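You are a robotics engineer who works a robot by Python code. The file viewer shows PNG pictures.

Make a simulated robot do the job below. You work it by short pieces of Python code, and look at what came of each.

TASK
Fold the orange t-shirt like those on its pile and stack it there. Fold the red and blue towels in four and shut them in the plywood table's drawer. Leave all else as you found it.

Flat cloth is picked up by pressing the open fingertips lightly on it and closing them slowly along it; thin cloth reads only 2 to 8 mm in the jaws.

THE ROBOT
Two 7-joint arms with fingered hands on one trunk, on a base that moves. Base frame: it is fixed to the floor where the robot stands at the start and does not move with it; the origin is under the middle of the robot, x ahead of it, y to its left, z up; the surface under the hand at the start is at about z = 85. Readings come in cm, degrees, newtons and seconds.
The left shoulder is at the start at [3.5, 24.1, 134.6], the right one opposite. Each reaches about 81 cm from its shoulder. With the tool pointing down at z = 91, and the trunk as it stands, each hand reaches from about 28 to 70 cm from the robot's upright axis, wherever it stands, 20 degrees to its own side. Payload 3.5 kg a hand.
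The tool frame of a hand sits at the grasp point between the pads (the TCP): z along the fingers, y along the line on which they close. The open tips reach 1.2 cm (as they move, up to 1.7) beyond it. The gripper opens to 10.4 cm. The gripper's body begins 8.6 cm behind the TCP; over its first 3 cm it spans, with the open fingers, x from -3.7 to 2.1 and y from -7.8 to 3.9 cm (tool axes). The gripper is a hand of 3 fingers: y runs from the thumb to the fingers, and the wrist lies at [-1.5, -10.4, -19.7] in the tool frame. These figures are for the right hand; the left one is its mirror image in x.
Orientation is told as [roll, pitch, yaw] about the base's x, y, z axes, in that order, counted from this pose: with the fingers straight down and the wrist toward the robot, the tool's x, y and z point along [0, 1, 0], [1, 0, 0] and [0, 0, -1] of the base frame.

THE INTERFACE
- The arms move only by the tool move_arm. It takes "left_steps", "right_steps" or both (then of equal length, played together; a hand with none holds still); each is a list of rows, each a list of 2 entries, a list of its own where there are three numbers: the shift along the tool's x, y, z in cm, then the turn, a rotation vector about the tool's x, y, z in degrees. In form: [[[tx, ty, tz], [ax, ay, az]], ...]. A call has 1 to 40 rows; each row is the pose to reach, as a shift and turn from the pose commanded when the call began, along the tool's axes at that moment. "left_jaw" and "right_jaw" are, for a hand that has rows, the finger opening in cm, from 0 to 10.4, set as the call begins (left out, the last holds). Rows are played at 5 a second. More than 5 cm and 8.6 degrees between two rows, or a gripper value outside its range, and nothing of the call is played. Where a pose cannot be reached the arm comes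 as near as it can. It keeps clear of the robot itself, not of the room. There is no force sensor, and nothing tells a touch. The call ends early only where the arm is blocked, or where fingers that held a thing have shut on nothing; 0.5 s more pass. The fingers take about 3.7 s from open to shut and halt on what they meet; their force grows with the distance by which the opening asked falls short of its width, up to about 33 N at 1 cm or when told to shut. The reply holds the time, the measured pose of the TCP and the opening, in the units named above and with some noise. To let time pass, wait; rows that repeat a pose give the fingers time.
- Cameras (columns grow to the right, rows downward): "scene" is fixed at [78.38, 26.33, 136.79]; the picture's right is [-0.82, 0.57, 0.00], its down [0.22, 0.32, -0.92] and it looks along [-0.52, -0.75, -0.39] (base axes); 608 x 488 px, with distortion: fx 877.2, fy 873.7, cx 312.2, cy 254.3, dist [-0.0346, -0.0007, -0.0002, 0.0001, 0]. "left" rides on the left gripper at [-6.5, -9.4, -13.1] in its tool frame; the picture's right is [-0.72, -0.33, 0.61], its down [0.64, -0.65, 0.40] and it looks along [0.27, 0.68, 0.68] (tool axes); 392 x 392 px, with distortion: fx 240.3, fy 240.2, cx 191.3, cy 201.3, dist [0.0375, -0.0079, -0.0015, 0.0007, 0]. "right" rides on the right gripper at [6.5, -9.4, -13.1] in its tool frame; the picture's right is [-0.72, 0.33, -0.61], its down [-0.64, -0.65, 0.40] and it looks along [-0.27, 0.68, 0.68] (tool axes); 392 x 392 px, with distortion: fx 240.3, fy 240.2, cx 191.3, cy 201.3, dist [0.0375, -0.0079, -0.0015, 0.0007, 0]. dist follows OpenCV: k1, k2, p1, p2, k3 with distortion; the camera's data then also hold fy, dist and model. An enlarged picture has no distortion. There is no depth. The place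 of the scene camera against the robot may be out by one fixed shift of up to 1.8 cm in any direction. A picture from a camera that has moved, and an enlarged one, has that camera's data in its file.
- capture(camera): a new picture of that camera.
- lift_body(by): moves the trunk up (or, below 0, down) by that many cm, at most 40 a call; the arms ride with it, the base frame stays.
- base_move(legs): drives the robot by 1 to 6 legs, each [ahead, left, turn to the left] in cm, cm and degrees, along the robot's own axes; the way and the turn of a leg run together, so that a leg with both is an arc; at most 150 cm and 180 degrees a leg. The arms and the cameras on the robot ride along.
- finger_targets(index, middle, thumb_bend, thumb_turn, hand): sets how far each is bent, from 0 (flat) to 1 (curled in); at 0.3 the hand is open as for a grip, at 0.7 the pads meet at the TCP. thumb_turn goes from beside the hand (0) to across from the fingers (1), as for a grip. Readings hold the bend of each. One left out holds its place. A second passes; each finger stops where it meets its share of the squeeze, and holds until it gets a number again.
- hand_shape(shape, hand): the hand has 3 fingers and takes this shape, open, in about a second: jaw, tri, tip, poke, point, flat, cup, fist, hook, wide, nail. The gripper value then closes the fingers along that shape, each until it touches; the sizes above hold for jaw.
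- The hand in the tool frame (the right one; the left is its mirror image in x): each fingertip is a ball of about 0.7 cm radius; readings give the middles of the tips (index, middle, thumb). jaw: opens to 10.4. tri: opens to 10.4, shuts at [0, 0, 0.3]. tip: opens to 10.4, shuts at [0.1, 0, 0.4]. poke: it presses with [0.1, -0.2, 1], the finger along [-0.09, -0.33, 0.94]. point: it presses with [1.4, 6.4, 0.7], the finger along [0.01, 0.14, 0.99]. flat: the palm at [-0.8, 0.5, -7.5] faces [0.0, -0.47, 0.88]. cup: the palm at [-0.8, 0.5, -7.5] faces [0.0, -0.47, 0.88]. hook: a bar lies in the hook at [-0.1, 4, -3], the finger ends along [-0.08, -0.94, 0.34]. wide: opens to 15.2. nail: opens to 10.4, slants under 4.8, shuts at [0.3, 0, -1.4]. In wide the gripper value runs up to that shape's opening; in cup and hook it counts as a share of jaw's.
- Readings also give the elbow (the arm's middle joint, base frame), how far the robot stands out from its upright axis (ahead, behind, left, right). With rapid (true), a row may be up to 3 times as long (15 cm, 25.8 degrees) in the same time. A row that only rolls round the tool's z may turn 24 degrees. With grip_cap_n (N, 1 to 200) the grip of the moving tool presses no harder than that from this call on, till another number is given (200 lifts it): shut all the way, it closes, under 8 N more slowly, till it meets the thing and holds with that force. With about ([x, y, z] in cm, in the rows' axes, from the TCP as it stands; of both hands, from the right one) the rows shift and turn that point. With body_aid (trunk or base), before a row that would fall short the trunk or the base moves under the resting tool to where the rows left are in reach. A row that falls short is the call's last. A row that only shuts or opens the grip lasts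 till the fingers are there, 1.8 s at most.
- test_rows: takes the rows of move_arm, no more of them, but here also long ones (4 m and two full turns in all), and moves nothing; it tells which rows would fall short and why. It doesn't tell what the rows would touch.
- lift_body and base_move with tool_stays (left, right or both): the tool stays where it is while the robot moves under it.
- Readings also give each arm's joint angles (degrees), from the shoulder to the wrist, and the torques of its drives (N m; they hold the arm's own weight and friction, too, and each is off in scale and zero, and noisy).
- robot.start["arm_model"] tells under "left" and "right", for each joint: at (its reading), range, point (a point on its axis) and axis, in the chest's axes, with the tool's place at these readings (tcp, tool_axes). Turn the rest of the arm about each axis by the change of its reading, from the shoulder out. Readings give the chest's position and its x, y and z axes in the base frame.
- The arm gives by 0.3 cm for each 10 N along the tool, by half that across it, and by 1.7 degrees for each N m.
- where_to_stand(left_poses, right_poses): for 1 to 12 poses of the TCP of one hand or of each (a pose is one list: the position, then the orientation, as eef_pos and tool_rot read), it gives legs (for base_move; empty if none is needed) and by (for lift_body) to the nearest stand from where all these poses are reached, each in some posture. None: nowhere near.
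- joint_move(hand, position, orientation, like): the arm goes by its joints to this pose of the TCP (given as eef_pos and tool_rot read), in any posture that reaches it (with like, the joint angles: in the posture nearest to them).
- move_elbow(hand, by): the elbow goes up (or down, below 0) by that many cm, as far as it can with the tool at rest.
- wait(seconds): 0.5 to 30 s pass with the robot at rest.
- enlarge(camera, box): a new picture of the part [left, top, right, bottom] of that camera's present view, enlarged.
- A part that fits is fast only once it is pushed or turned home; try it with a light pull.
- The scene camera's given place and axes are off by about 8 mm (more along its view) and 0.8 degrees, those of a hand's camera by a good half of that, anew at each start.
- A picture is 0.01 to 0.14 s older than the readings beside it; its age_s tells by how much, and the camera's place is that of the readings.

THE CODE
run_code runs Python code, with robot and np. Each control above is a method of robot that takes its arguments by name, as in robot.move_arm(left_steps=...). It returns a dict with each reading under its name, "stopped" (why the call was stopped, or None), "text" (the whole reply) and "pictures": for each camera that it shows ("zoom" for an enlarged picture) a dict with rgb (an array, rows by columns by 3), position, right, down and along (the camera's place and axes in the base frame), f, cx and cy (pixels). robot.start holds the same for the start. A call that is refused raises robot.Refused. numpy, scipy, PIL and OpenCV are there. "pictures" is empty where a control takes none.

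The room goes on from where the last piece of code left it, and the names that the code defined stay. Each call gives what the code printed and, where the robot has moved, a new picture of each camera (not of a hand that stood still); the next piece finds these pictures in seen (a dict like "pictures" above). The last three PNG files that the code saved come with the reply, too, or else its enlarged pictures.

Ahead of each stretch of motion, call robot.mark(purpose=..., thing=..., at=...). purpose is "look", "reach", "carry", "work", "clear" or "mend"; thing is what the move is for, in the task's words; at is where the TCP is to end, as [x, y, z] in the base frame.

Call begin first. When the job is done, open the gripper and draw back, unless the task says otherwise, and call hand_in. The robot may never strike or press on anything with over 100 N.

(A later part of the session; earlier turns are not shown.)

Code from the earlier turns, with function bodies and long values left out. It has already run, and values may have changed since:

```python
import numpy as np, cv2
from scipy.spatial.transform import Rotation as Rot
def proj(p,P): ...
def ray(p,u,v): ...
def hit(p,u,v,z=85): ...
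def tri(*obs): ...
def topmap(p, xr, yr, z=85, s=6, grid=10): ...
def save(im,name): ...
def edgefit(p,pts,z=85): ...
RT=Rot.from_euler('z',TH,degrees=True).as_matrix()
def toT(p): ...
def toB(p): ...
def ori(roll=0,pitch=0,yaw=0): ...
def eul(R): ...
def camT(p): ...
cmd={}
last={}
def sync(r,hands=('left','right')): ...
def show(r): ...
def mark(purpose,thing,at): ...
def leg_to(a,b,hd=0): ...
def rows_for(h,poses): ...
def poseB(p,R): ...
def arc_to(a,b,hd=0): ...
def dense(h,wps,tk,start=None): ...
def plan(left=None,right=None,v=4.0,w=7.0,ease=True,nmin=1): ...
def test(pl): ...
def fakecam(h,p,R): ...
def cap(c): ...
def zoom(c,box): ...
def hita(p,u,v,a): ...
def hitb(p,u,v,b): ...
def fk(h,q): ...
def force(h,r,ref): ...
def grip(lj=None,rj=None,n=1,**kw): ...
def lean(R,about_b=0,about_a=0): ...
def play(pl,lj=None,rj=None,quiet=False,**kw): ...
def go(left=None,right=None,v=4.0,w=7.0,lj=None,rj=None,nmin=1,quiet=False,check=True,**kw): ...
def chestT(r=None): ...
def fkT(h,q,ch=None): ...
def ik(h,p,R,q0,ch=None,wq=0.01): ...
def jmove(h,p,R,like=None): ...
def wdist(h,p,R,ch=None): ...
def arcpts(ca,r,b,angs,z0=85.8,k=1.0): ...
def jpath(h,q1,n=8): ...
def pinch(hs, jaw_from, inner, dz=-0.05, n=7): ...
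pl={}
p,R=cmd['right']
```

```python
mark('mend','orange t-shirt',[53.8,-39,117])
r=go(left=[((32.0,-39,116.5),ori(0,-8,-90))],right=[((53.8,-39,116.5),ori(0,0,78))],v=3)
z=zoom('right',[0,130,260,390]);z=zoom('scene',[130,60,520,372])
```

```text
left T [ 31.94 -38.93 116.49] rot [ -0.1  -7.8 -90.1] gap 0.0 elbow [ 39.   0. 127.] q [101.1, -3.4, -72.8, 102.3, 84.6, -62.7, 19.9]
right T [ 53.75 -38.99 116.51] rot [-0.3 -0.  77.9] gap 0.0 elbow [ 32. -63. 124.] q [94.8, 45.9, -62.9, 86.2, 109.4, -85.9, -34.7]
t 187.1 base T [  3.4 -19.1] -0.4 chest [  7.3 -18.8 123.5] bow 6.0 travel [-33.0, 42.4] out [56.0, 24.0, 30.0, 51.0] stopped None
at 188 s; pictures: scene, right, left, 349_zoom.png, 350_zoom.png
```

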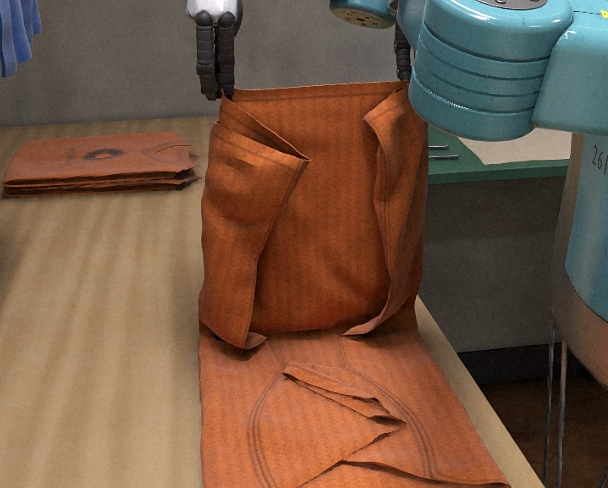

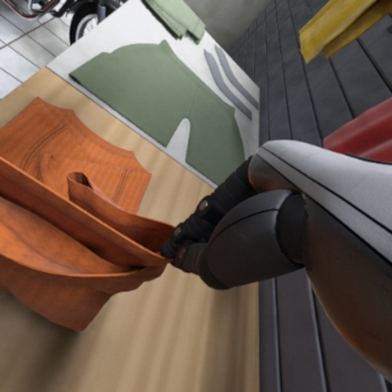

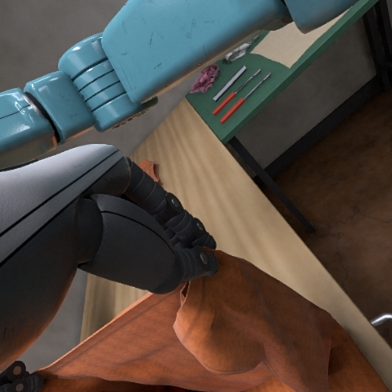

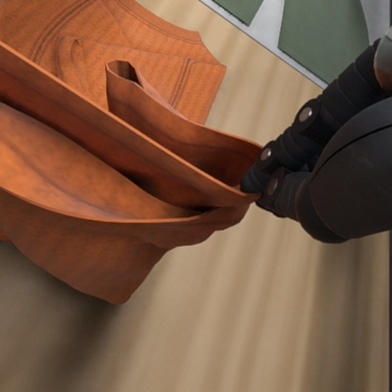

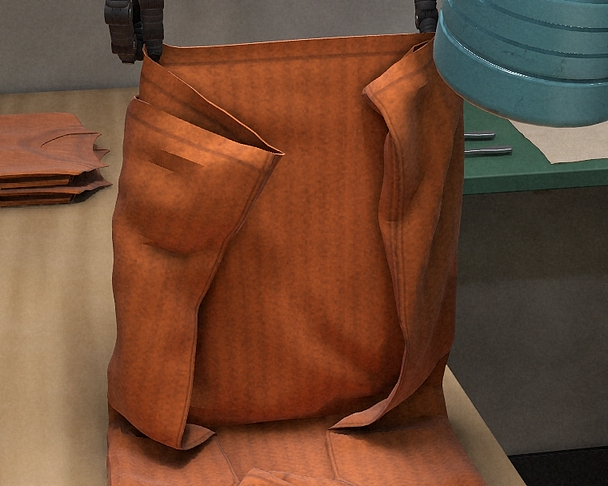

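```python
mark('mend','orange t-shirt',[53.8,-45,115.5])
r=go(left=[((32.0,-45,115.6),ori(0,-14,-90))],right=[((54.0,-45,115.6),ori(0,0,78))],v=2)
z=zoom('scene',[130,60,520,372])
```

```text
left T [ 32.03 -44.98 115.6 ] rot [  0.1 -14.1 -90.1] gap 0.0 elbow [ 38.  -2. 131.] q [110.2, -8.6, -85.4, 94.7, 87.2, -42.3, 21.9]
right T [ 54.01 -45.04 115.57] rot [-0.2  0.  77.9] gap 0.0 elbow [ 30. -65. 124.] q [93.0, 51.5, -62.1, 82.3, 111.4, -89.0, -43.6]
t 190.3 base T [  3.4 -19.1] -0.4 chest [  7.3 -18.8 123.7] bow 6.0 travel [-33.0, 42.4] out [56.0, 24.0, 30.0, 53.0] stopped None
at 191 s; pictures: scene, right, left, 354_zoom.png
```

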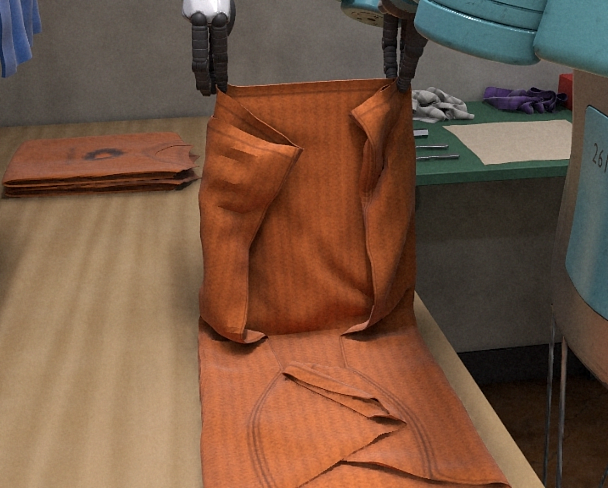

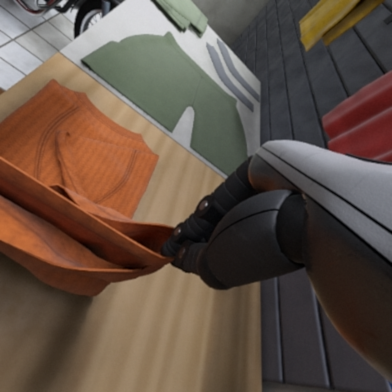

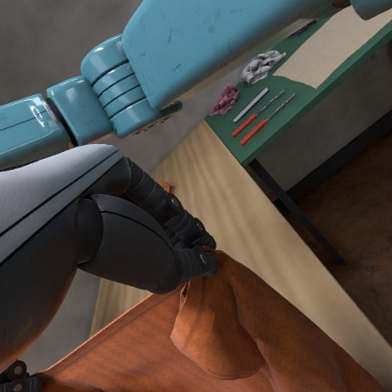

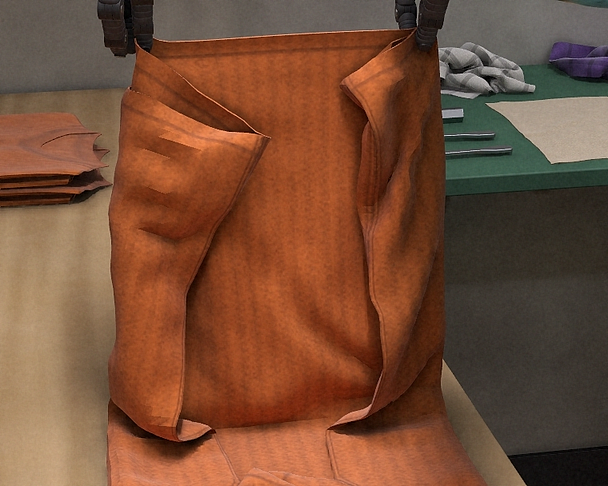

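```python
mark('work','orange t-shirt',[55,-11,90.4])
Lw=[((32.1,-38,116.6),ori(0,-14,-90)),((32.3,-29.5,108.5),ori(0,-20,-90)),((32.5,-22.5,101.8),ori(0,-27,-90)),((32.7,-15,94.5),ori(0,-35,-90)),((32.8,-10.6,90.5),ori(0,-42,-90))]
Rw=[((54.1,-38.2,116.6),ori(0,2,77)),((54.3,-29.8,108.5),ori(0,6,76)),((54.5,-22.8,101.8),ori(0,10,75)),((54.7,-15.4,94.5),ori(0,13,74)),((54.8,-11,90.5),ori(0,15,73))]
r=go(left=Lw,right=Rw,v=2.6)
S31=cap('scene'); P31={k:cap(k) for k in ('left','right')}
z=zoom('scene',[170,280,520,488]); save(z['rgb'],'z.png')
save(topmap(P31['right'],(25,65),(-35,5),z=87,s=16,grid=5),'m_right.png')
```

```text
left T [ 32.8  -10.6   90.44] rot [  0.3 -41.8 -90.4] gap 0.0 elbow [ 28.  29. 118.] q [85.6, 55.9, -134.3, 115.7, 30.1, 33.0, 17.7]
right T [ 54.79 -10.99  90.54] rot [ 0.  14.8 72.9] gap 0.0 elbow [ 38. -38. 115.] q [80.0, -3.7, -85.7, 55.2, 79.9, -63.8, -16.2]
t 195.7 base T [  3.4 -19.1] -0.4 chest [  7.3 -18.8 123.6] bow 6.0 travel [-33.0, 42.4] out [57.0, 24.0, 56.0, 30.0] stopped None
at 197 s; pictures: scene, right, left, z.png, m_right.png
```

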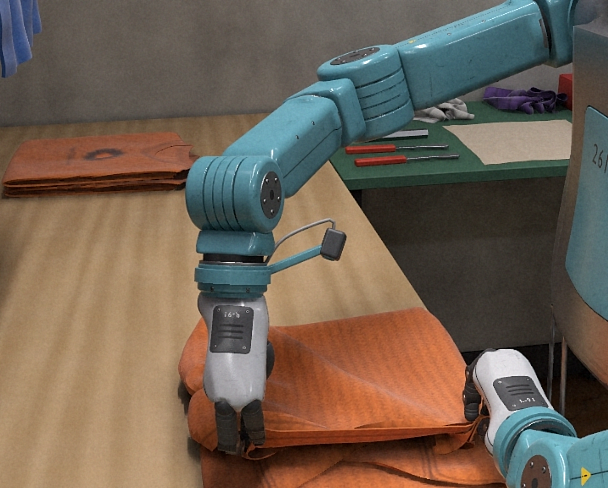

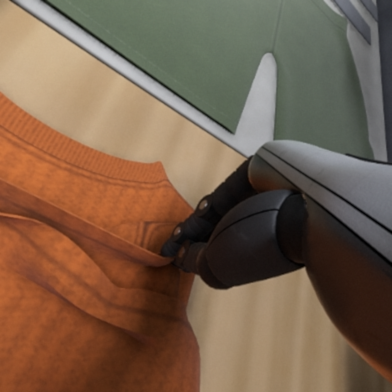

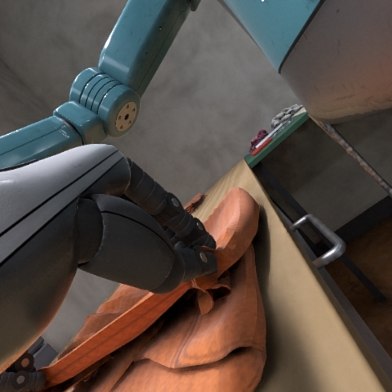

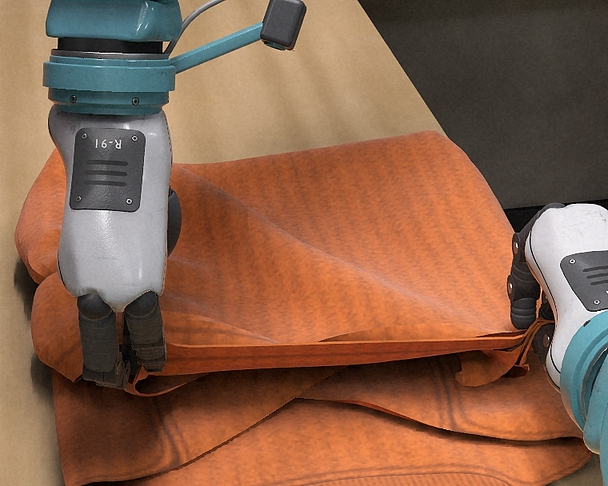

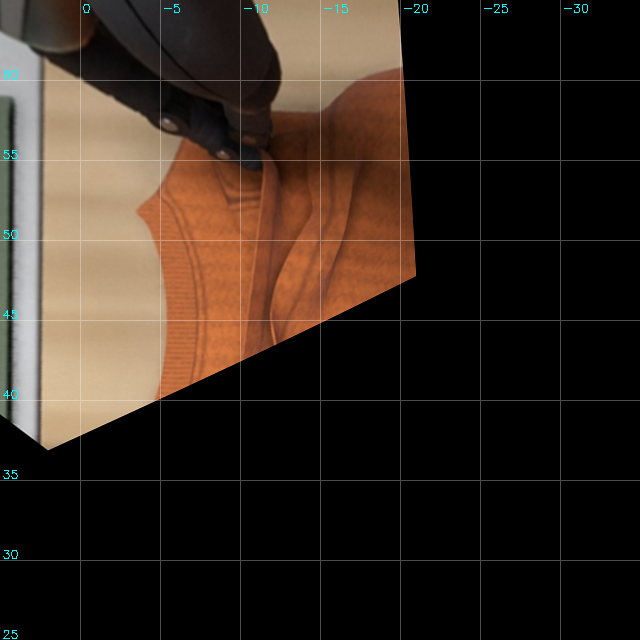

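```python
mark('work','orange t-shirt',[54.8,-9,88.8])
r=go(left=[((32.7,-9.3,88.9),ori(0,-42,-90))],right=[((54.8,-8.8,88.9),ori(0,15,73))],v=1.0,quiet=True)
mark('clear','orange t-shirt',[56,-16,99])
r=go(left=[((32.7,-9.0,89.0),None),((32.8,-7.5,90.5),None),((39,-9,99),ori(0,-22,-82))],right=[((54.8,-8.6,89.0),None),((55,-7.8,91),None),((57,-16,99),ori(0,0,72))],v=1.6,w=6,lj=2.8,rj=2.8)
S32=cap('scene'); P32={k:cap(k) for k in ('left','right')}
z=zoom('scene',[170,280,520,488]); save(z['rgb'],'z.png')
```

```text
left T [39.   -9.03 98.99] rot [  0.  -22.  -82.1] gap 2.85 elbow [ 28.  29. 129.] q [120.4, 55.2, -142.4, 128.5, 0.7, 10.3, 73.8]
right T [ 56.99 -15.97  99.04] rot [-0.1 -0.2 71.9] gap 3.01 elbow [ 38. -49. 118.] q [83.5, 15.7, -79.4, 76.3, 86.0, -57.9, -16.0]
t 200.7 base T [  3.4 -19.1] -0.4 chest [  7.3 -18.8 123.6] bow 6.0 travel [-33.0, 42.4] out [58.0, 24.0, 55.0, 36.0] stopped None
at 201 s; pictures: scene, right, left, z.png
```

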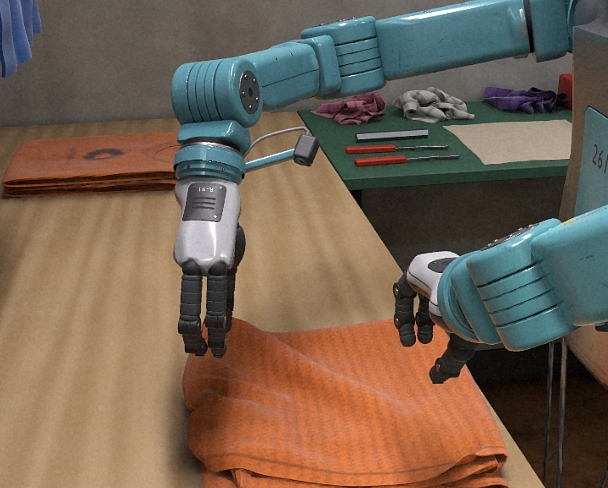

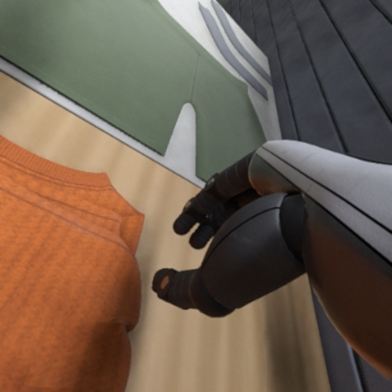

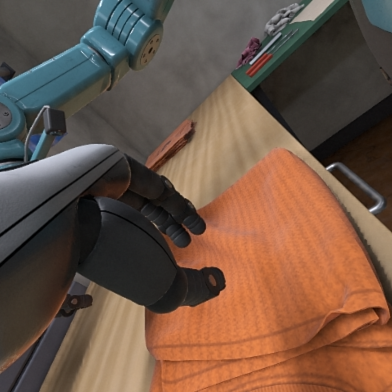

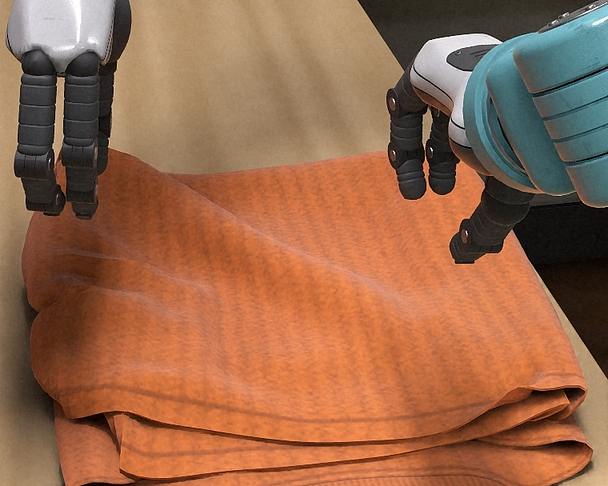

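```python
mark('reach','orange t-shirt',[51,-49,99])
r=robot.base_move(legs=[arc_to(2,-70,20)]); sync(r); show(r)
S33=cap('scene'); P33={k:cap(k) for k in ('left','right')}
save(topmap(P33['right'],(22,68),(-48,2),z=87,s=14,grid=5),'m_right.png')
save(topmap(S33,(22,68),(-48,2),z=87,s=14,grid=5),'m_scene.png')
z=zoom('scene',[170,280,520,488]); save(z['rgb'],'z.png')
RLc=ori(0,-38,58); RRc=ori(0,-38,76)
print(test(plan(left=[((33,-43,93),RLc)],right=[((53,-43,93),RRc)])))
```

```text
left T [ 31.79 -48.03  99.  ] rot [  0.  -22.1 -61.7] gap 2.85 elbow [  8. -17. 129.] q [120.5, 55.3, -142.4, 128.5, 0.6, 10.3, 73.7]
right T [ 51.11 -48.29  98.98] rot [-0.1 -0.1 92.3] gap 3.01 elbow [ 45. -86. 117.] q [83.4, 15.7, -79.4, 76.2, 86.1, -57.9, -16.1]
t 203.8 base T [  1.9 -69.9] 19.6 chest [  5.5 -68.3 123.6] bow 6.0 travel [-33.0, 42.4] out [58.0, 24.0, 55.0, 36.0] stopped None
left hand would fall short: row 6, 7, 8, 9, 10, 11, 12, 13, 14, 15, 16, 17, 18, 19 (row 6: joint 4 at its end (1 is at the shoulder); short by 0.4 cm and 7.0 degrees; another posture of the arm reaches the last pose; with body_aid the robot looks for a place from which the rows are in reach)
left fingertips at the last pose, as now bent (base frame): [[14.3, -52.3, 94.0], [13.3, -50.8, 94.0], [11.1, -53.7, 91.4]]
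right fingertips at the last pose, as now bent (base frame): [[31.3, -59.2, 94.0], [32.7, -60.2, 94.0], [29.7, -62.3, 91.4]]
at 204 s; pictures: scene, right, left, m_right.png, m_scene.png, z.png
```

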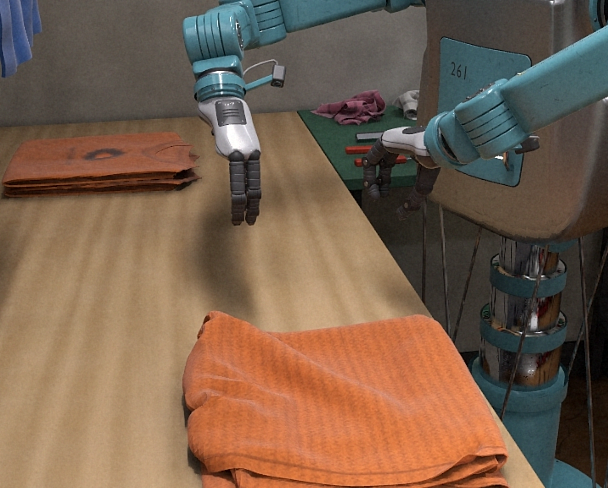

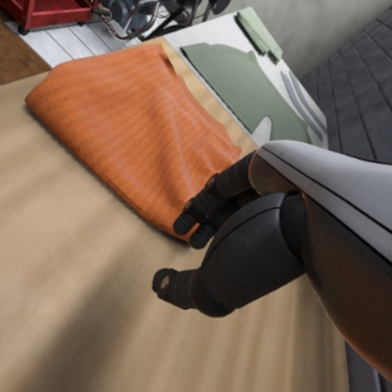

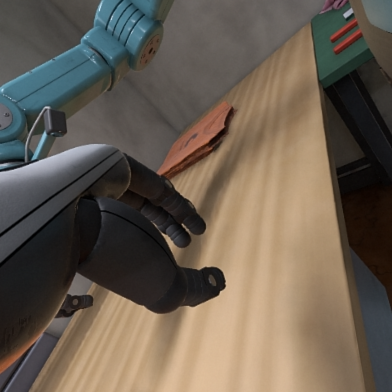

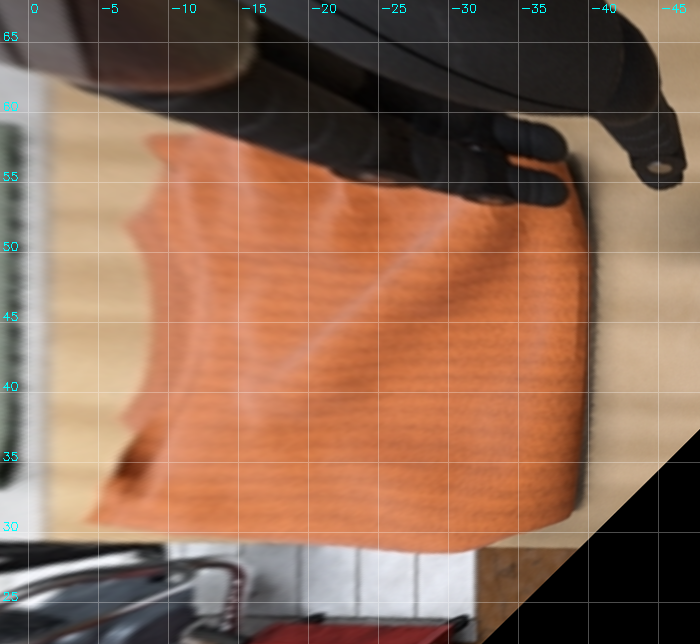

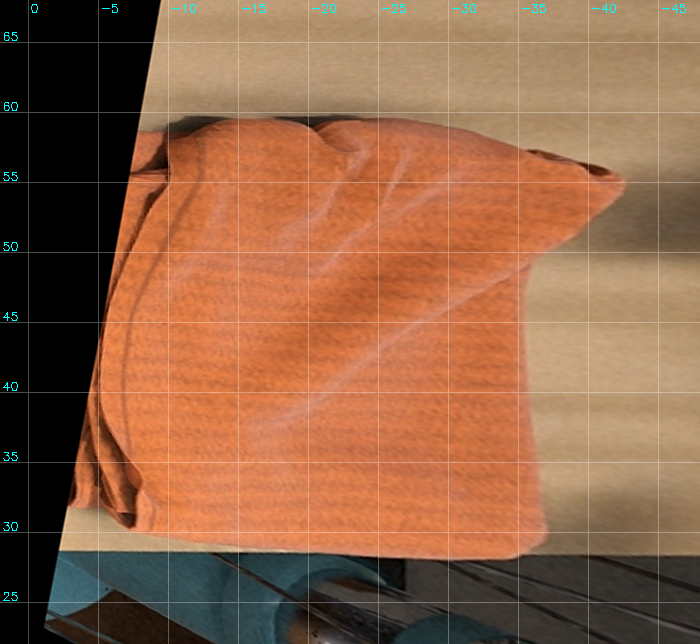

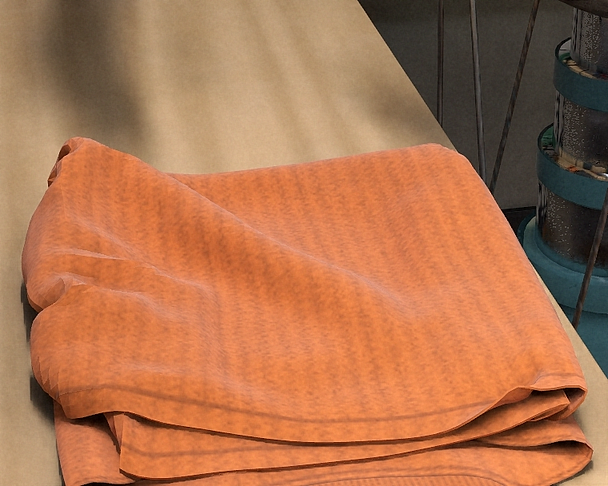

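```python
tp=np.array([32.5,-46,96.])
for q0 in ([30,30,-70,110,0,-40,80],[20,20,-40,100,-20,-40,60],[50,30,-100,100,20,-20,90]):
    q1,e=ik('left',tp,RLc,np.array(q0,float)); print(q1.round(1),round(e,3))
q1,e=ik('left',tp,RLc,np.array([50,30,-100,100,20,-20,90.])); jpath('left',q1)
def chest_at(a,b,hd,z):
    bow=np.interp(z,[104.6,111.6,119.7,123.6,134.7],[16.2,12.2,7.75,6.0,2.4]); off=1.53+(np.sin(np.radians(bow))-np.sin(np.radians(2.4)))*34.8
    Rz=Rot.from_euler('z',hd,degrees=True).as_matrix()
    return np.array([a,b,z])+Rz@np.array([off,0,0]),Rz@Rot.from_euler('y',bow,degrees=True).as_matrix()
print(chest_at(1.9,-69.9,19.6,123.6)[0],chestT()[0])
for z in (111.6,108):
  for hd in (-10,-14,-18):
    ch=chest_at(7,-81,hd,z)
    print(z,hd,[wdist('left',(a,-105,92),ori(0,-42,-32),ch) for a in (83,85)],[wdist('right',(a,-124.5,92),ori(0,-42,-14),ch) for a in (83,85)])
```

```text
[  14.7    6.   -66.6  122.5  -74.5 -115.    63.6] 0.041
[ -2.4  -3.9 -53.6 122.5 -85.5 -94.2  59.8] 0.032
[  14.8    6.1  -66.6  122.5  -74.4 -115.    63.7] 0.057
[ 31.8 -48.   99. ] elbow [  8. -17. 129.] wrist [ 25. -32. 113.] [  0. -22. -62.]
[ 35.5 -51.   95.3] elbow [ 13. -18. 125.] wrist [ 26. -37. 110.] [ 14. -20. -66.]
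[ 39.  -55.8  94.6] elbow [ 16. -20. 119.] wrist [ 26. -43. 107.] [ 26. -25. -67.]
[ 41.9 -60.2  96.9] elbow [ 17. -23. 113.] wrist [ 25. -49. 105.] [ 35. -35. -63.]
[ 43.7 -61.4 100.5] elbow [ 17. -27. 107.] wrist [ 23. -54. 104.] [ 37. -48. -49.]
[ 43.9 -58.1 102.7] elbow [ 14. -31. 101.] wrist [ 22. -58. 104.] [ 23. -57. -16.]
[ 40.7 -51.8 101. ] elbow [ 10. -37.  96.] wrist [ 21. -61. 105.] [  3. -52.  27.]
[ 32.5 -46.   96. ] elbow [  4. -42.  94.] wrist [ 20. -62. 105.] [ -0. -38.  58.]
[  5.39533251 -68.65536808 123.6       ] [  5.47279987 -68.2550369  123.61      ]
111.6 -10 [57.9, 59.5] [53.6, 55.5]
111.6 -14 [56.1, 57.7] [55.2, 57.1]
111.6 -18 [54.4, 56.0] [56.9, 58.8]
108 -10 [56.2, 57.8] [51.8, 53.7]
108 -14 [54.4, 56.0] [53.4, 55.3]
108 -18 [52.6, 54.2] [55.0, 57.0]
at 204 s; pictures: none, as the robot has not moved
```

```python
ch=chest_at(-1,-76,45,123.6)
RLc=ori(0,-38,64); RRc=ori(0,-38,78)
for p in ([33.5,-46,94],[34.5,-37.5,88],[36,-40,124]):
    for q0 in ([30,30,-70,110,0,-40,80],[20,20,-40,100,-20,-40,60]):
        q,e=ik('left',np.array(p),RLc,np.array(q0,float),ch); print('L',p,q.round(0),round(e,2),(ch[0]+ch[1]@fk('left',q)[3][3]).round(0))
for p in ([52,-46,94],[54,-37.5,88],[55,-40,124]):
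    q,e=ik('right',np.array(p),RRc,np.array([30,30,-30,90,30,-40,10.]),ch); print('R',p,q.round(0),round(e,2),(ch[0]+ch[1]@fk('right',q)[3][3]).round(0))
```

```text
L [33.5, -46, 94] [  36.   -5.  -76.   96.  -50. -105.   77.] 0.04 [  1. -48.  98.]
L [33.5, -46, 94] [ 17. -13. -59.  96. -69. -86.  66.] 0.04 [ -3. -57.  95.]
L [34.5, -37.5, 88] [ 38.   3. -73.  86. -43. -92.  87.] 0.04 [ -1. -44.  98.]
L [34.5, -37.5, 88] [ 22.  -5. -52.  86. -62. -76.  75.] 0.04 [ -4. -52.  95.]
L [36, -40, 124] [  66.  -20.  -45.  102.  -42. -115.   36.] 0.07 [ 12. -46. 111.]
L [36, -40, 124] [  63.  -23.  -43.  102.  -46. -112.   33.] 0.04 [ 12. -48. 110.]
R [52, -46, 94] [ 31.  41. -37.  99.  44. -20.   2.] 0.04 [ 42. -93. 103.]
R [54, -37.5, 88] [ 51.  29. -63.  68.  40.  -3.  13.] 0.11 [ 43. -84. 105.]
R [55, -40, 124] [ 70.  27. -25.  93.  53. -63.   3.] 0.03 [ 47. -80. 113.]
at 204 s; pictures: none, as the robot has not moved
```

```python
mark('reach','orange t-shirt',[34,-36,99])
r=robot.base_move(legs=[arc_to(-1,-76,45)]); sync(r); show(r)
tp=np.array([32.5,-46.5,96.])
q1,e=ik('left',tp,RLc,np.array([42,2,-80,98,-45,-105,80.])); print(q1.round(1),e); jpath('left',q1)
print(test(plan(left=[(tp,RLc)])))
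print(test(plan(right=[((52,-46.5,94),RRc)])))
```

```text
left T [ 16.98 -43.43  99.01] rot [ -0.  -22.  -36.5] gap 2.85 elbow [-18. -25. 129.] q [120.5, 55.3, -142.4, 128.5, 0.6, 10.3, 73.7]
right T [ 34.57 -35.42  99.  ] rot [-1.000e-01 -2.000e-01  1.175e+02] gap 3.01 elbow [ 45. -72. 118.] q [83.5, 15.7, -79.4, 76.2, 86.1, -57.9, -16.1]
t 205.7 base T [ -0.9 -75.8] 44.9 chest [  1.8 -73.  123.6] bow 6.0 travel [-33.0, 42.4] out [58.0, 24.0, 55.0, 36.0] stopped None
[  40.2   -4.1  -80.4  100.6  -45.8 -112.6   76.9] 0.0036368377441353805
[ 17.  -43.4  99.1] elbow [-18. -25. 129.] wrist [  4. -32. 113.] [  0. -22. -37.]
[ 22.7 -41.9  95.6] elbow [-13. -24. 126.] wrist [  8. -35. 111.] [ 12. -18. -36.]
[ 28.9 -42.5  94.3] elbow [ -8. -25. 122.] wrist [ 12. -39. 108.] [ 23. -21. -34.]
[ 34.5 -44.4  94.9] elbow [ -4. -27. 117.] wrist [ 15. -44. 106.] [ 30. -28. -28.]
[ 38.3 -46.2  96.8] elbow [ -1. -30. 112.] wrist [ 17. -49. 104.] [ 32. -38. -17.]
[ 39.4 -46.8  98.4] elbow [  1. -34. 107.] wrist [ 19. -55. 104.] [ 25. -47.   4.]
[ 37.5 -46.4  98.4] elbow [  2. -40. 102.] wrist [ 21. -60. 104.] [  9. -47.  35.]
[ 32.5 -46.5  96. ] elbow [  2. -46.  99.] wrist [ 22. -64. 105.] [ -0. -38.  64.]
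every row is in reach
left fingertips at the last pose, as now bent (base frame): [[12.3, -55.0, 97.0], [11.3, -53.7, 97.0], [9.3, -56.7, 94.4]]
every row is in reach
right fingertips at the last pose, as now bent (base frame): [[28.9, -61.9, 95.0], [30.3, -62.9, 95.0], [27.4, -65.0, 92.4]]
at 206 s; pictures: scene, right, left
```

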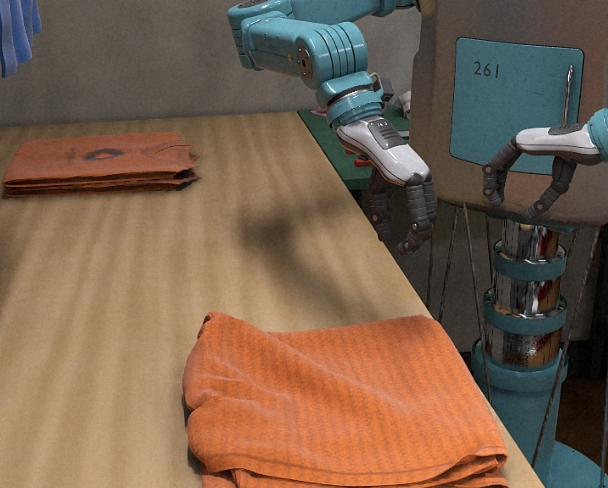

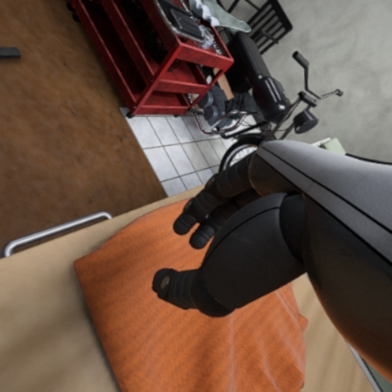

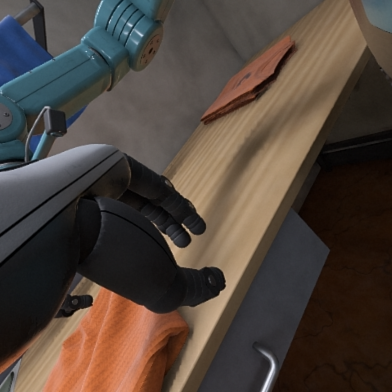

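```python
Lw=[((32.5,-46,93),RLc)]; Rw=[((52,-46,93),RRc)]
t=test(plan(left=Lw+[((34.5,-38,88.5),None),((36,-40,124),None)],right=Rw+[((54,-38,88.5),None),((55.5,-40,124),None)],v=4.5,w=8)); print(t)
if t.startswith('every'):
    mark('reach','orange t-shirt',Rw[0][0])
    r=go(left=Lw,right=Rw,lj=6.5,rj=6.5,w=8)
    P34={k:cap(k) for k in ('left','right')}
    save(np.hstack([cv2.resize(P34[k]['rgb'],(784,784),interpolation=cv2.INTER_CUBIC) for k in ('left','right')]),'a.png')
```

```text
every row is in reach
left fingertips at the last pose, as now bent (base frame): [[18.2, -50.5, 125.0], [17.1, -49.2, 125.0], [15.2, -52.2, 122.4]]
right fingertips at the last pose, as now bent (base frame): [[34.8, -57.4, 125.0], [36.1, -58.4, 125.0], [33.2, -60.5, 122.4]]
left T [ 32.48 -45.97  92.97] rot [ -0.1 -37.8  64.1] gap 6.48 elbow [  3. -44. 101.] q [46.4, -2.1, -88.6, 96.9, -36.0, -115.0, 88.5]
right T [ 52.01 -45.98  93.03] rot [ -0.  -38.1  77.9] gap 6.42 elbow [ 44. -94. 105.] q [36.7, 46.0, -48.9, 98.3, 28.8, -13.7, 24.5]
t 209.0 base T [ -0.9 -75.8] 44.9 chest [  1.8 -72.9 123.6] bow 6.0 travel [-33.0, 42.4] out [63.0, 24.0, 30.0, 52.0] stopped None
at 209 s; pictures: scene, right, left, a.png
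```

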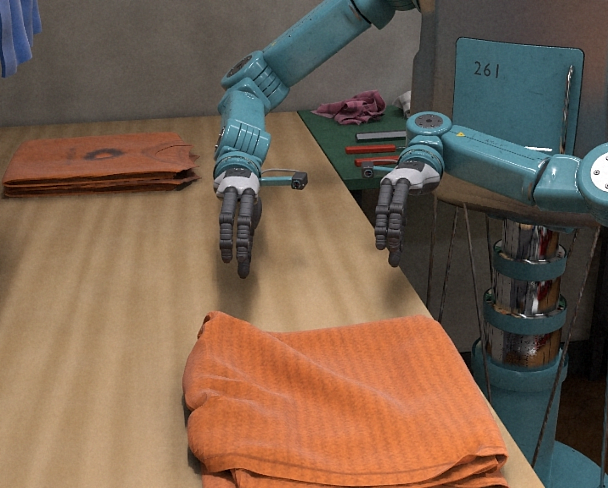

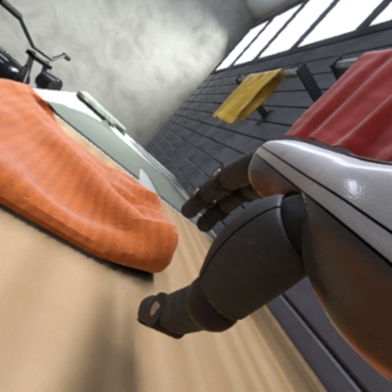

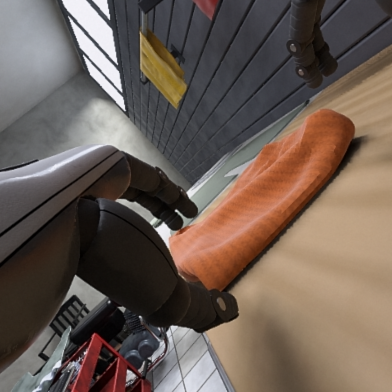

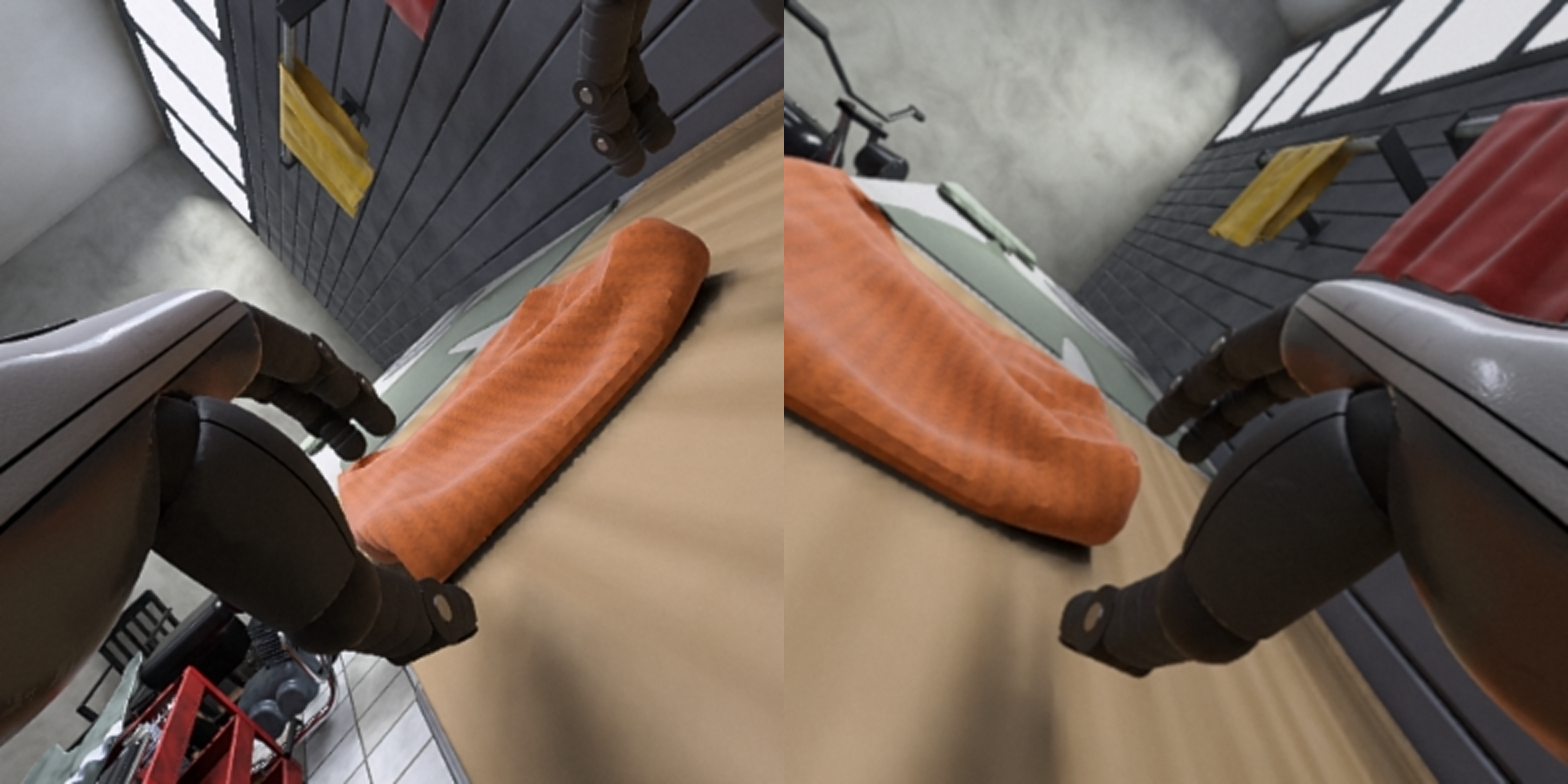

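```python
Lc,Rc=P34['left'],P34['right']
print('far bottom',tri((Rc,158,271),(Lc,354,130)),'far top',tri((Rc,175,226),(Lc,325,109)))
print('shadow line',[hit(Rc,*q,85.1).round(1) for q in [(5,212),(70,247),(120,270)]],[hit(Lc,*q,85.1).round(1) for q in [(228,288),(270,243),(320,193),(345,165)]])
print('near corner',hit(P33['right'],26,102,86.5),hit(P33['right'],26,102,87.5),hit(P33['right'],55,65,89))
Z=seen
print(tri((P33['right'],26,102),(P32['left'],275,150)))
```

```text
far bottom (array([ 56.61125074, -38.20555596,  86.72761531]), [0.16, 0.16]) far top (array([ 53.28086205, -40.14894934,  92.0664644 ]), [0.28, 0.28])
shadow line [array([ 41.9, -39.6,  85.1]), array([ 47.3, -39.7,  85.1]), array([ 52.7, -39.2,  85.1])] [array([ 32.4, -37.9,  85.1]), array([ 39.2, -38.1,  85.1]), array([ 47.2, -39. ,  85.1]), array([ 52. , -38.9,  85.1])]
near corner [ 31.10782599 -38.32027455  86.5       ] [ 31.64712972 -39.08386894  87.5       ] [ 29.84811969 -33.29253013  89.        ]
(array([ 31.41139478, -38.54485368,  86.78078894]), [0.14, 0.14])
at 209 s; pictures: none, as the robot has not moved
```

```python
def tipz(h,r=None):
    r=r or last; p,R=toT(r[h+'_eef_pos']),RT.T@ori(*r[h+'_tool_rot']); return [(p+R@np.array(t)).round(2).tolist() for t in r[h+'_fingertips']]
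ref=dict(last)
mark('reach','orange t-shirt',[54.2,-36.3,89.2])
r=go(left=[((33.4,-41.5,89.3),None),((35.3,-36.7,88.85),None)],right=[((53.2,-41.5,89.8),None),((54.2,-36.2,89.15),None)],v=1.5,lj=7.0,rj=8.0)
for h in ('left','right'): print(force(h,r,ref),tipz(h))
save(np.hstack([cv2.resize(cap(k)['rgb'],(784,784),interpolation=cv2.INTER_CUBIC) for k in ('left','right')]),'a.png')
```

```text
left T [ 35.31 -36.63  88.87] rot [ -0.1 -37.8  64.2] gap 7.01 elbow [  0. -42. 100.] q [43.6, 3.9, -77.8, 85.9, -37.4, -94.7, 90.1]
right T [ 54.14 -36.17  89.16] rot [  0.  -38.   77.9] gap 7.87 elbow [ 44. -82. 106.] q [53.3, 29.2, -64.6, 68.1, 33.8, -3.3, 22.0]
t 211.2 base T [ -0.9 -75.8] 44.9 chest [  1.8 -72.9 123.6] bow 6.0 travel [-33.0, 42.4] out [72.0, 24.0, 30.0, 44.0] stopped None
(array([ 2.3, -1.8, -2.8]), array([ 1.99,  2.37, -0.7 ,  0.98, -0.06,  0.11,  0.12])) [[37.41, -33.71, 91.04], [35.82, -32.95, 91.09], [33.86, -39.51, 85.99]]
(array([ -4.5, -11. ,   2.7]), array([ 3.06, -1.57, -0.43, -0.41,  0.07,  0.  , -0.08])) [[54.31, -32.15, 91.69], [56.0, -32.53, 91.67], [53.46, -39.69, 85.96]]
at 211 s; pictures: scene, right, left, a.png
```

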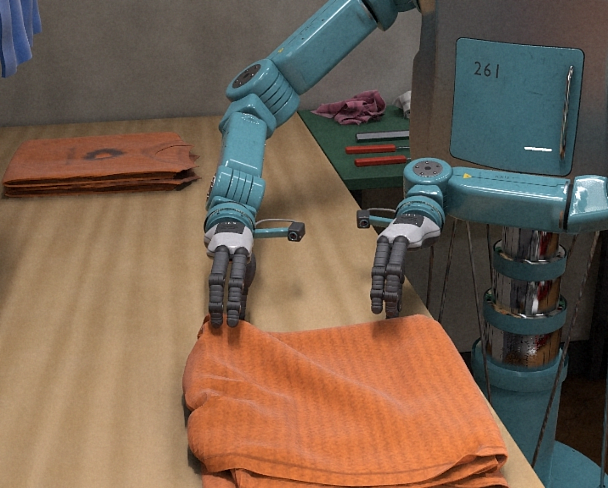

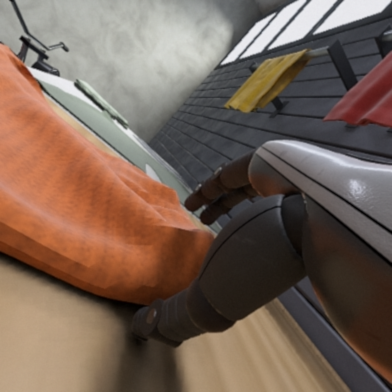

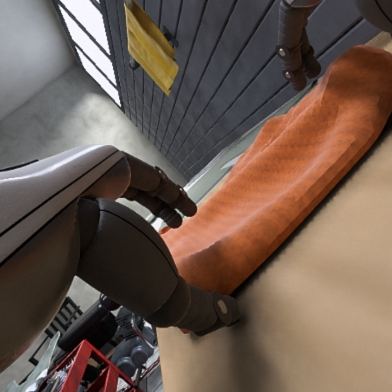

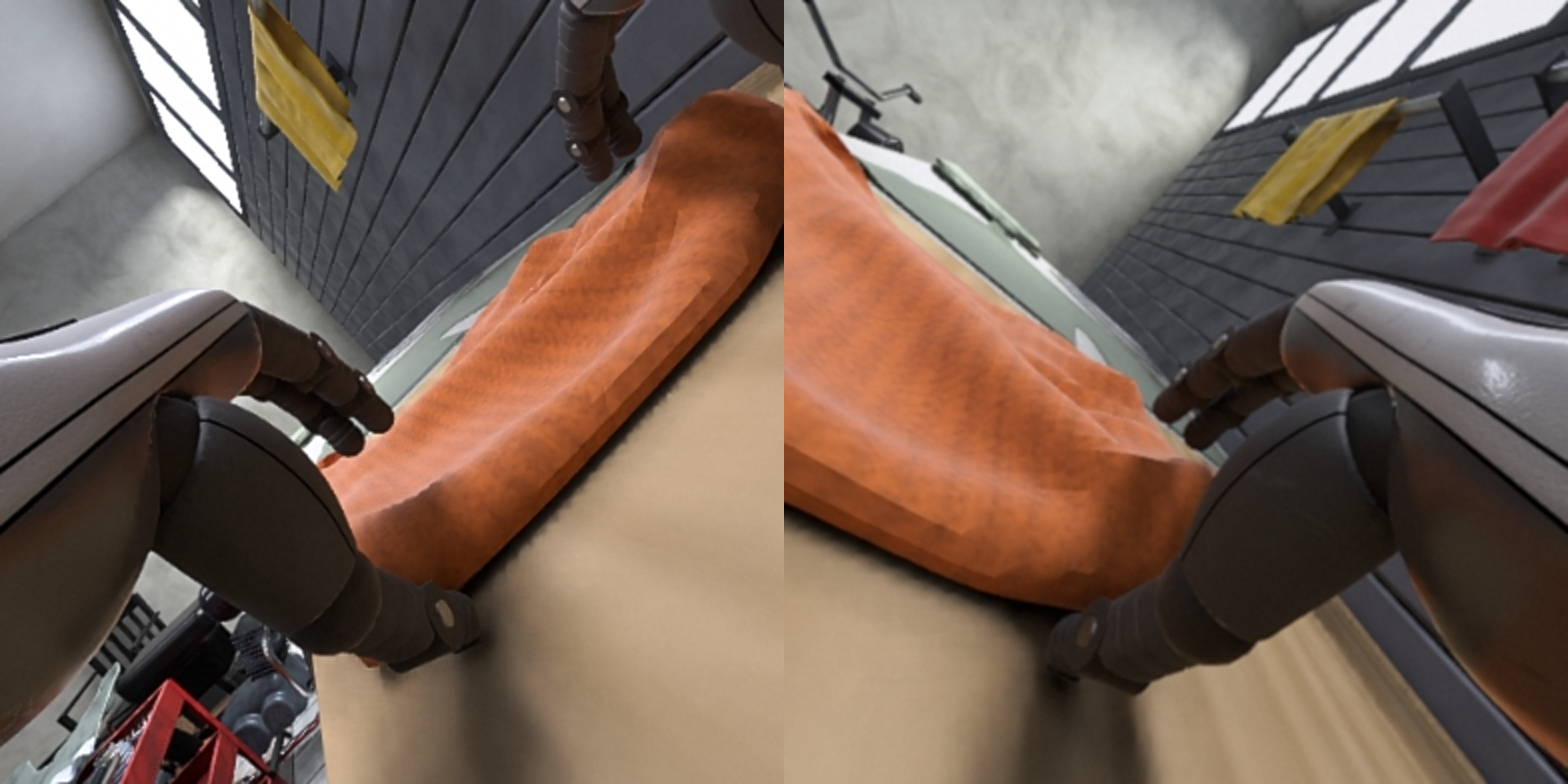

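```python
pl={}
for h,g,dz in (('left',7.0,1.9),('right',7.9,2.15)):
    p,R=cmd[h]; f=R[:,1].copy(); f[2]=0; f/=np.linalg.norm(f); n=g/0.56
    pl[h]=[(p+np.array([0,0,-dz])*np.clip((i+0.5)/n,0,1)-0.5*f*np.clip((i-6)/(n-6),0,1),R) for i in range(17)]
mark('carry','orange t-shirt',pl['right'][-1][0])
r=play(pl,0,0)
for h in ('left','right'): print(force(h,r,ref),tipz(h),r[h+'_fingertips'])
save(np.hstack([cv2.resize(cap(k)['rgb'],(784,784),interpolation=cv2.INTER_CUBIC) for k in ('left','right')]),'a.png')
```

```text
left T [ 35.05 -37.16  87.08] rot [ -0.1 -37.9  64.1] gap 0.0 elbow [  0. -42. 100.] q [42.7, 3.3, -79.5, 83.1, -38.0, -93.8, 93.1]
right T [ 54.05 -36.6   87.36] rot [ -0.1 -38.3  77.9] gap 0.0 elbow [ 43. -82. 105.] q [52.0, 28.3, -65.1, 65.2, 33.4, -0.1, 21.5]
t 218.2 base T [ -0.9 -75.8] 44.9 chest [  1.7 -73.  123.6] bow 6.0 travel [-33.0, 42.4] out [69.0, 24.0, 30.0, 44.0] stopped None
(array([ 2.8, -0.3,  0.6]), array([-0.35,  2.1 , -1.34,  0.35,  0.69,  0.02,  0.03])) [[35.76, -37.38, 86.84], [33.97, -36.56, 86.66], [34.98, -37.0, 87.0]] [[-0.74, -0.06, 0.26], [1.23, -0.2, 0.37], [0.13, 0.04, 0.13]]
(array([ -5.4, -12.1,   8.9]), array([ 0.2 , -0.93, -2.6 , -2.14,  0.09, -0.96, -0.12])) [[53.58, -36.11, 87.2], [55.39, -36.29, 87.12], [53.95, -37.22, 86.38]] [[0.56, 0.2, 0.36], [-1.24, 0.31, 0.55], [-0.03, -1.1, 0.38]]
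at 220 s; pictures: scene, right, left, a.png
```

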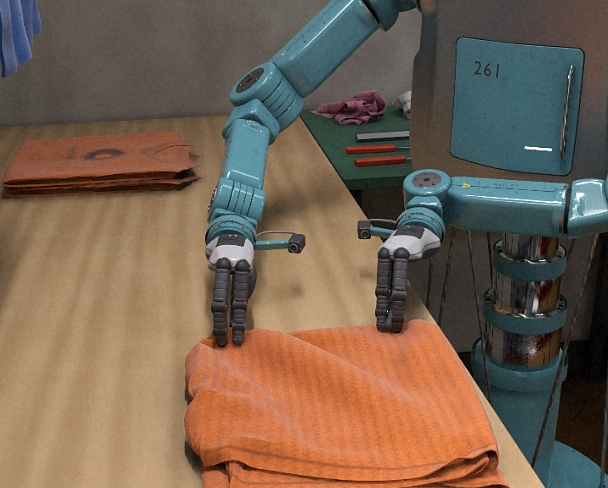

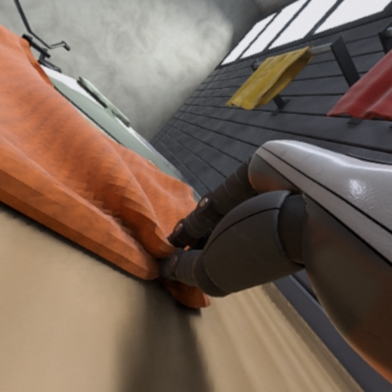

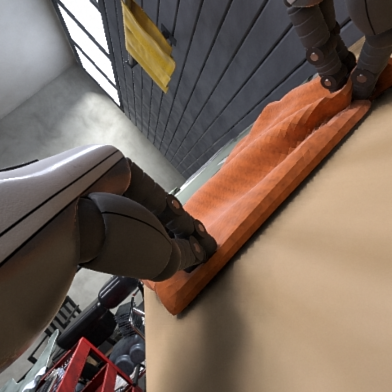

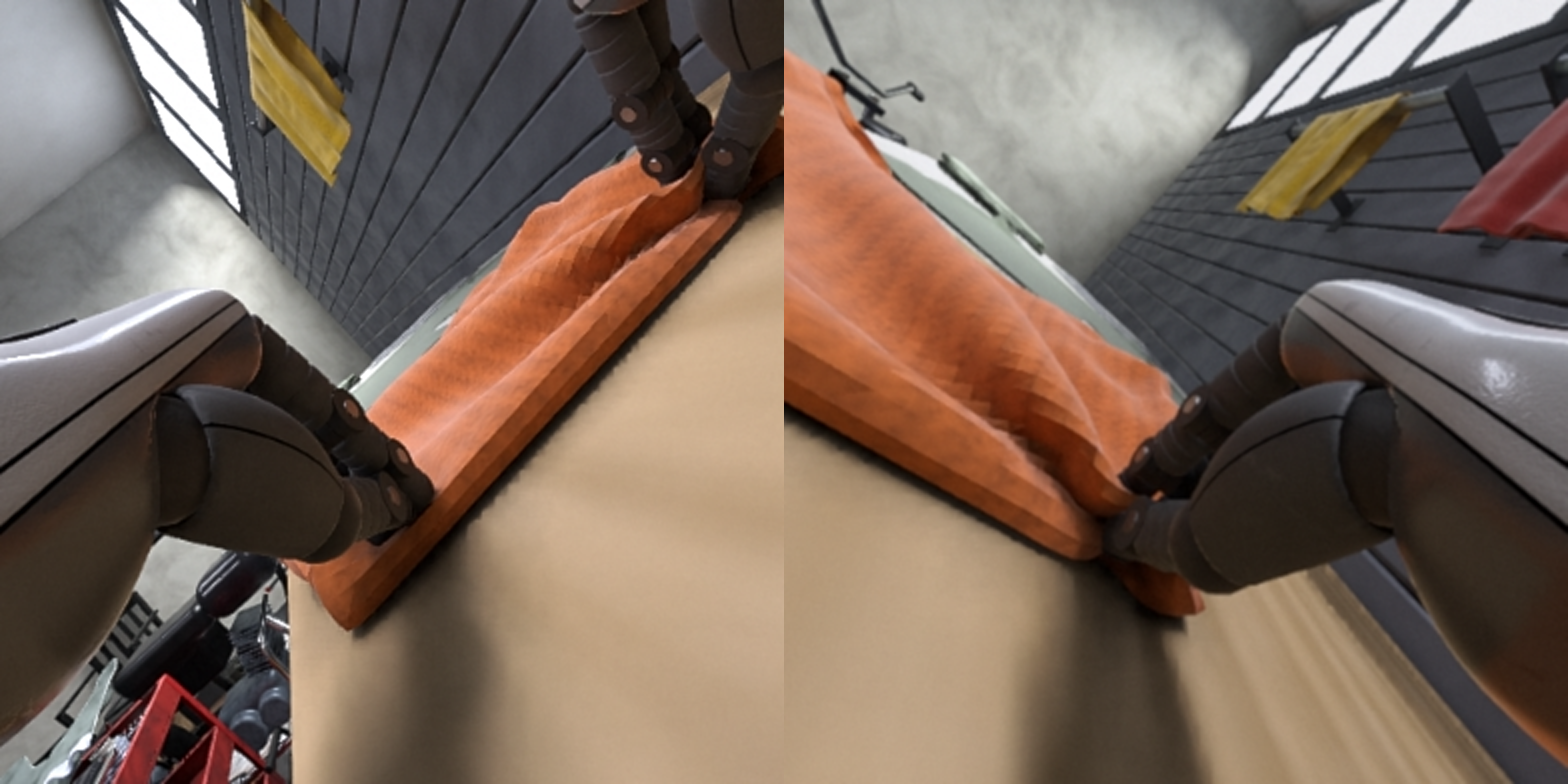

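```python
mark('mend','orange t-shirt',[34.5,-37.5,91])
RLc=ori(0,-14,68)
r=go(left=[((35,-37.3,89.5),ori(0,-32,65)),((34.3,-38,91.5),RLc)],right=[((54,-36.4,89.5),None),((54,-36,93),ori(0,-25,78))],v=1.0,w=4,lj=6.2)
save(np.hstack([cv2.resize(cap(k)['rgb'],(784,784),interpolation=cv2.INTER_CUBIC) for k in ('left','right')]),'a.png')
z=zoom('scene',[170,250,520,488]); save(z['rgb'],'z.png')
print(r['right_fingertips'])
```

```text
left T [ 34.27 -37.98  91.53] rot [  0.  -13.9  67.8] gap 6.08 elbow [  2. -41. 101.] q [46.4, 1.4, -63.0, 93.6, -14.7, -104.1, 76.9]
right T [ 54.02 -36.    93.04] rot [ -0.2 -24.8  77.9] gap 0.0 elbow [ 47. -81. 112.] q [70.5, 32.1, -80.0, 73.6, 47.9, -20.2, 25.1]
t 222.4 base T [ -0.9 -75.8] 44.9 chest [  1.8 -72.9 123.6] bow 6.0 travel [-33.0, 42.4] out [70.0, 24.0, 30.0, 45.0] stopped None
[[0.56, 0.2, 0.36], [-1.24, 0.31, 0.55], [-0.03, -1.1, 0.38]]
at 225 s; pictures: scene, right, left, a.png, z.png
```

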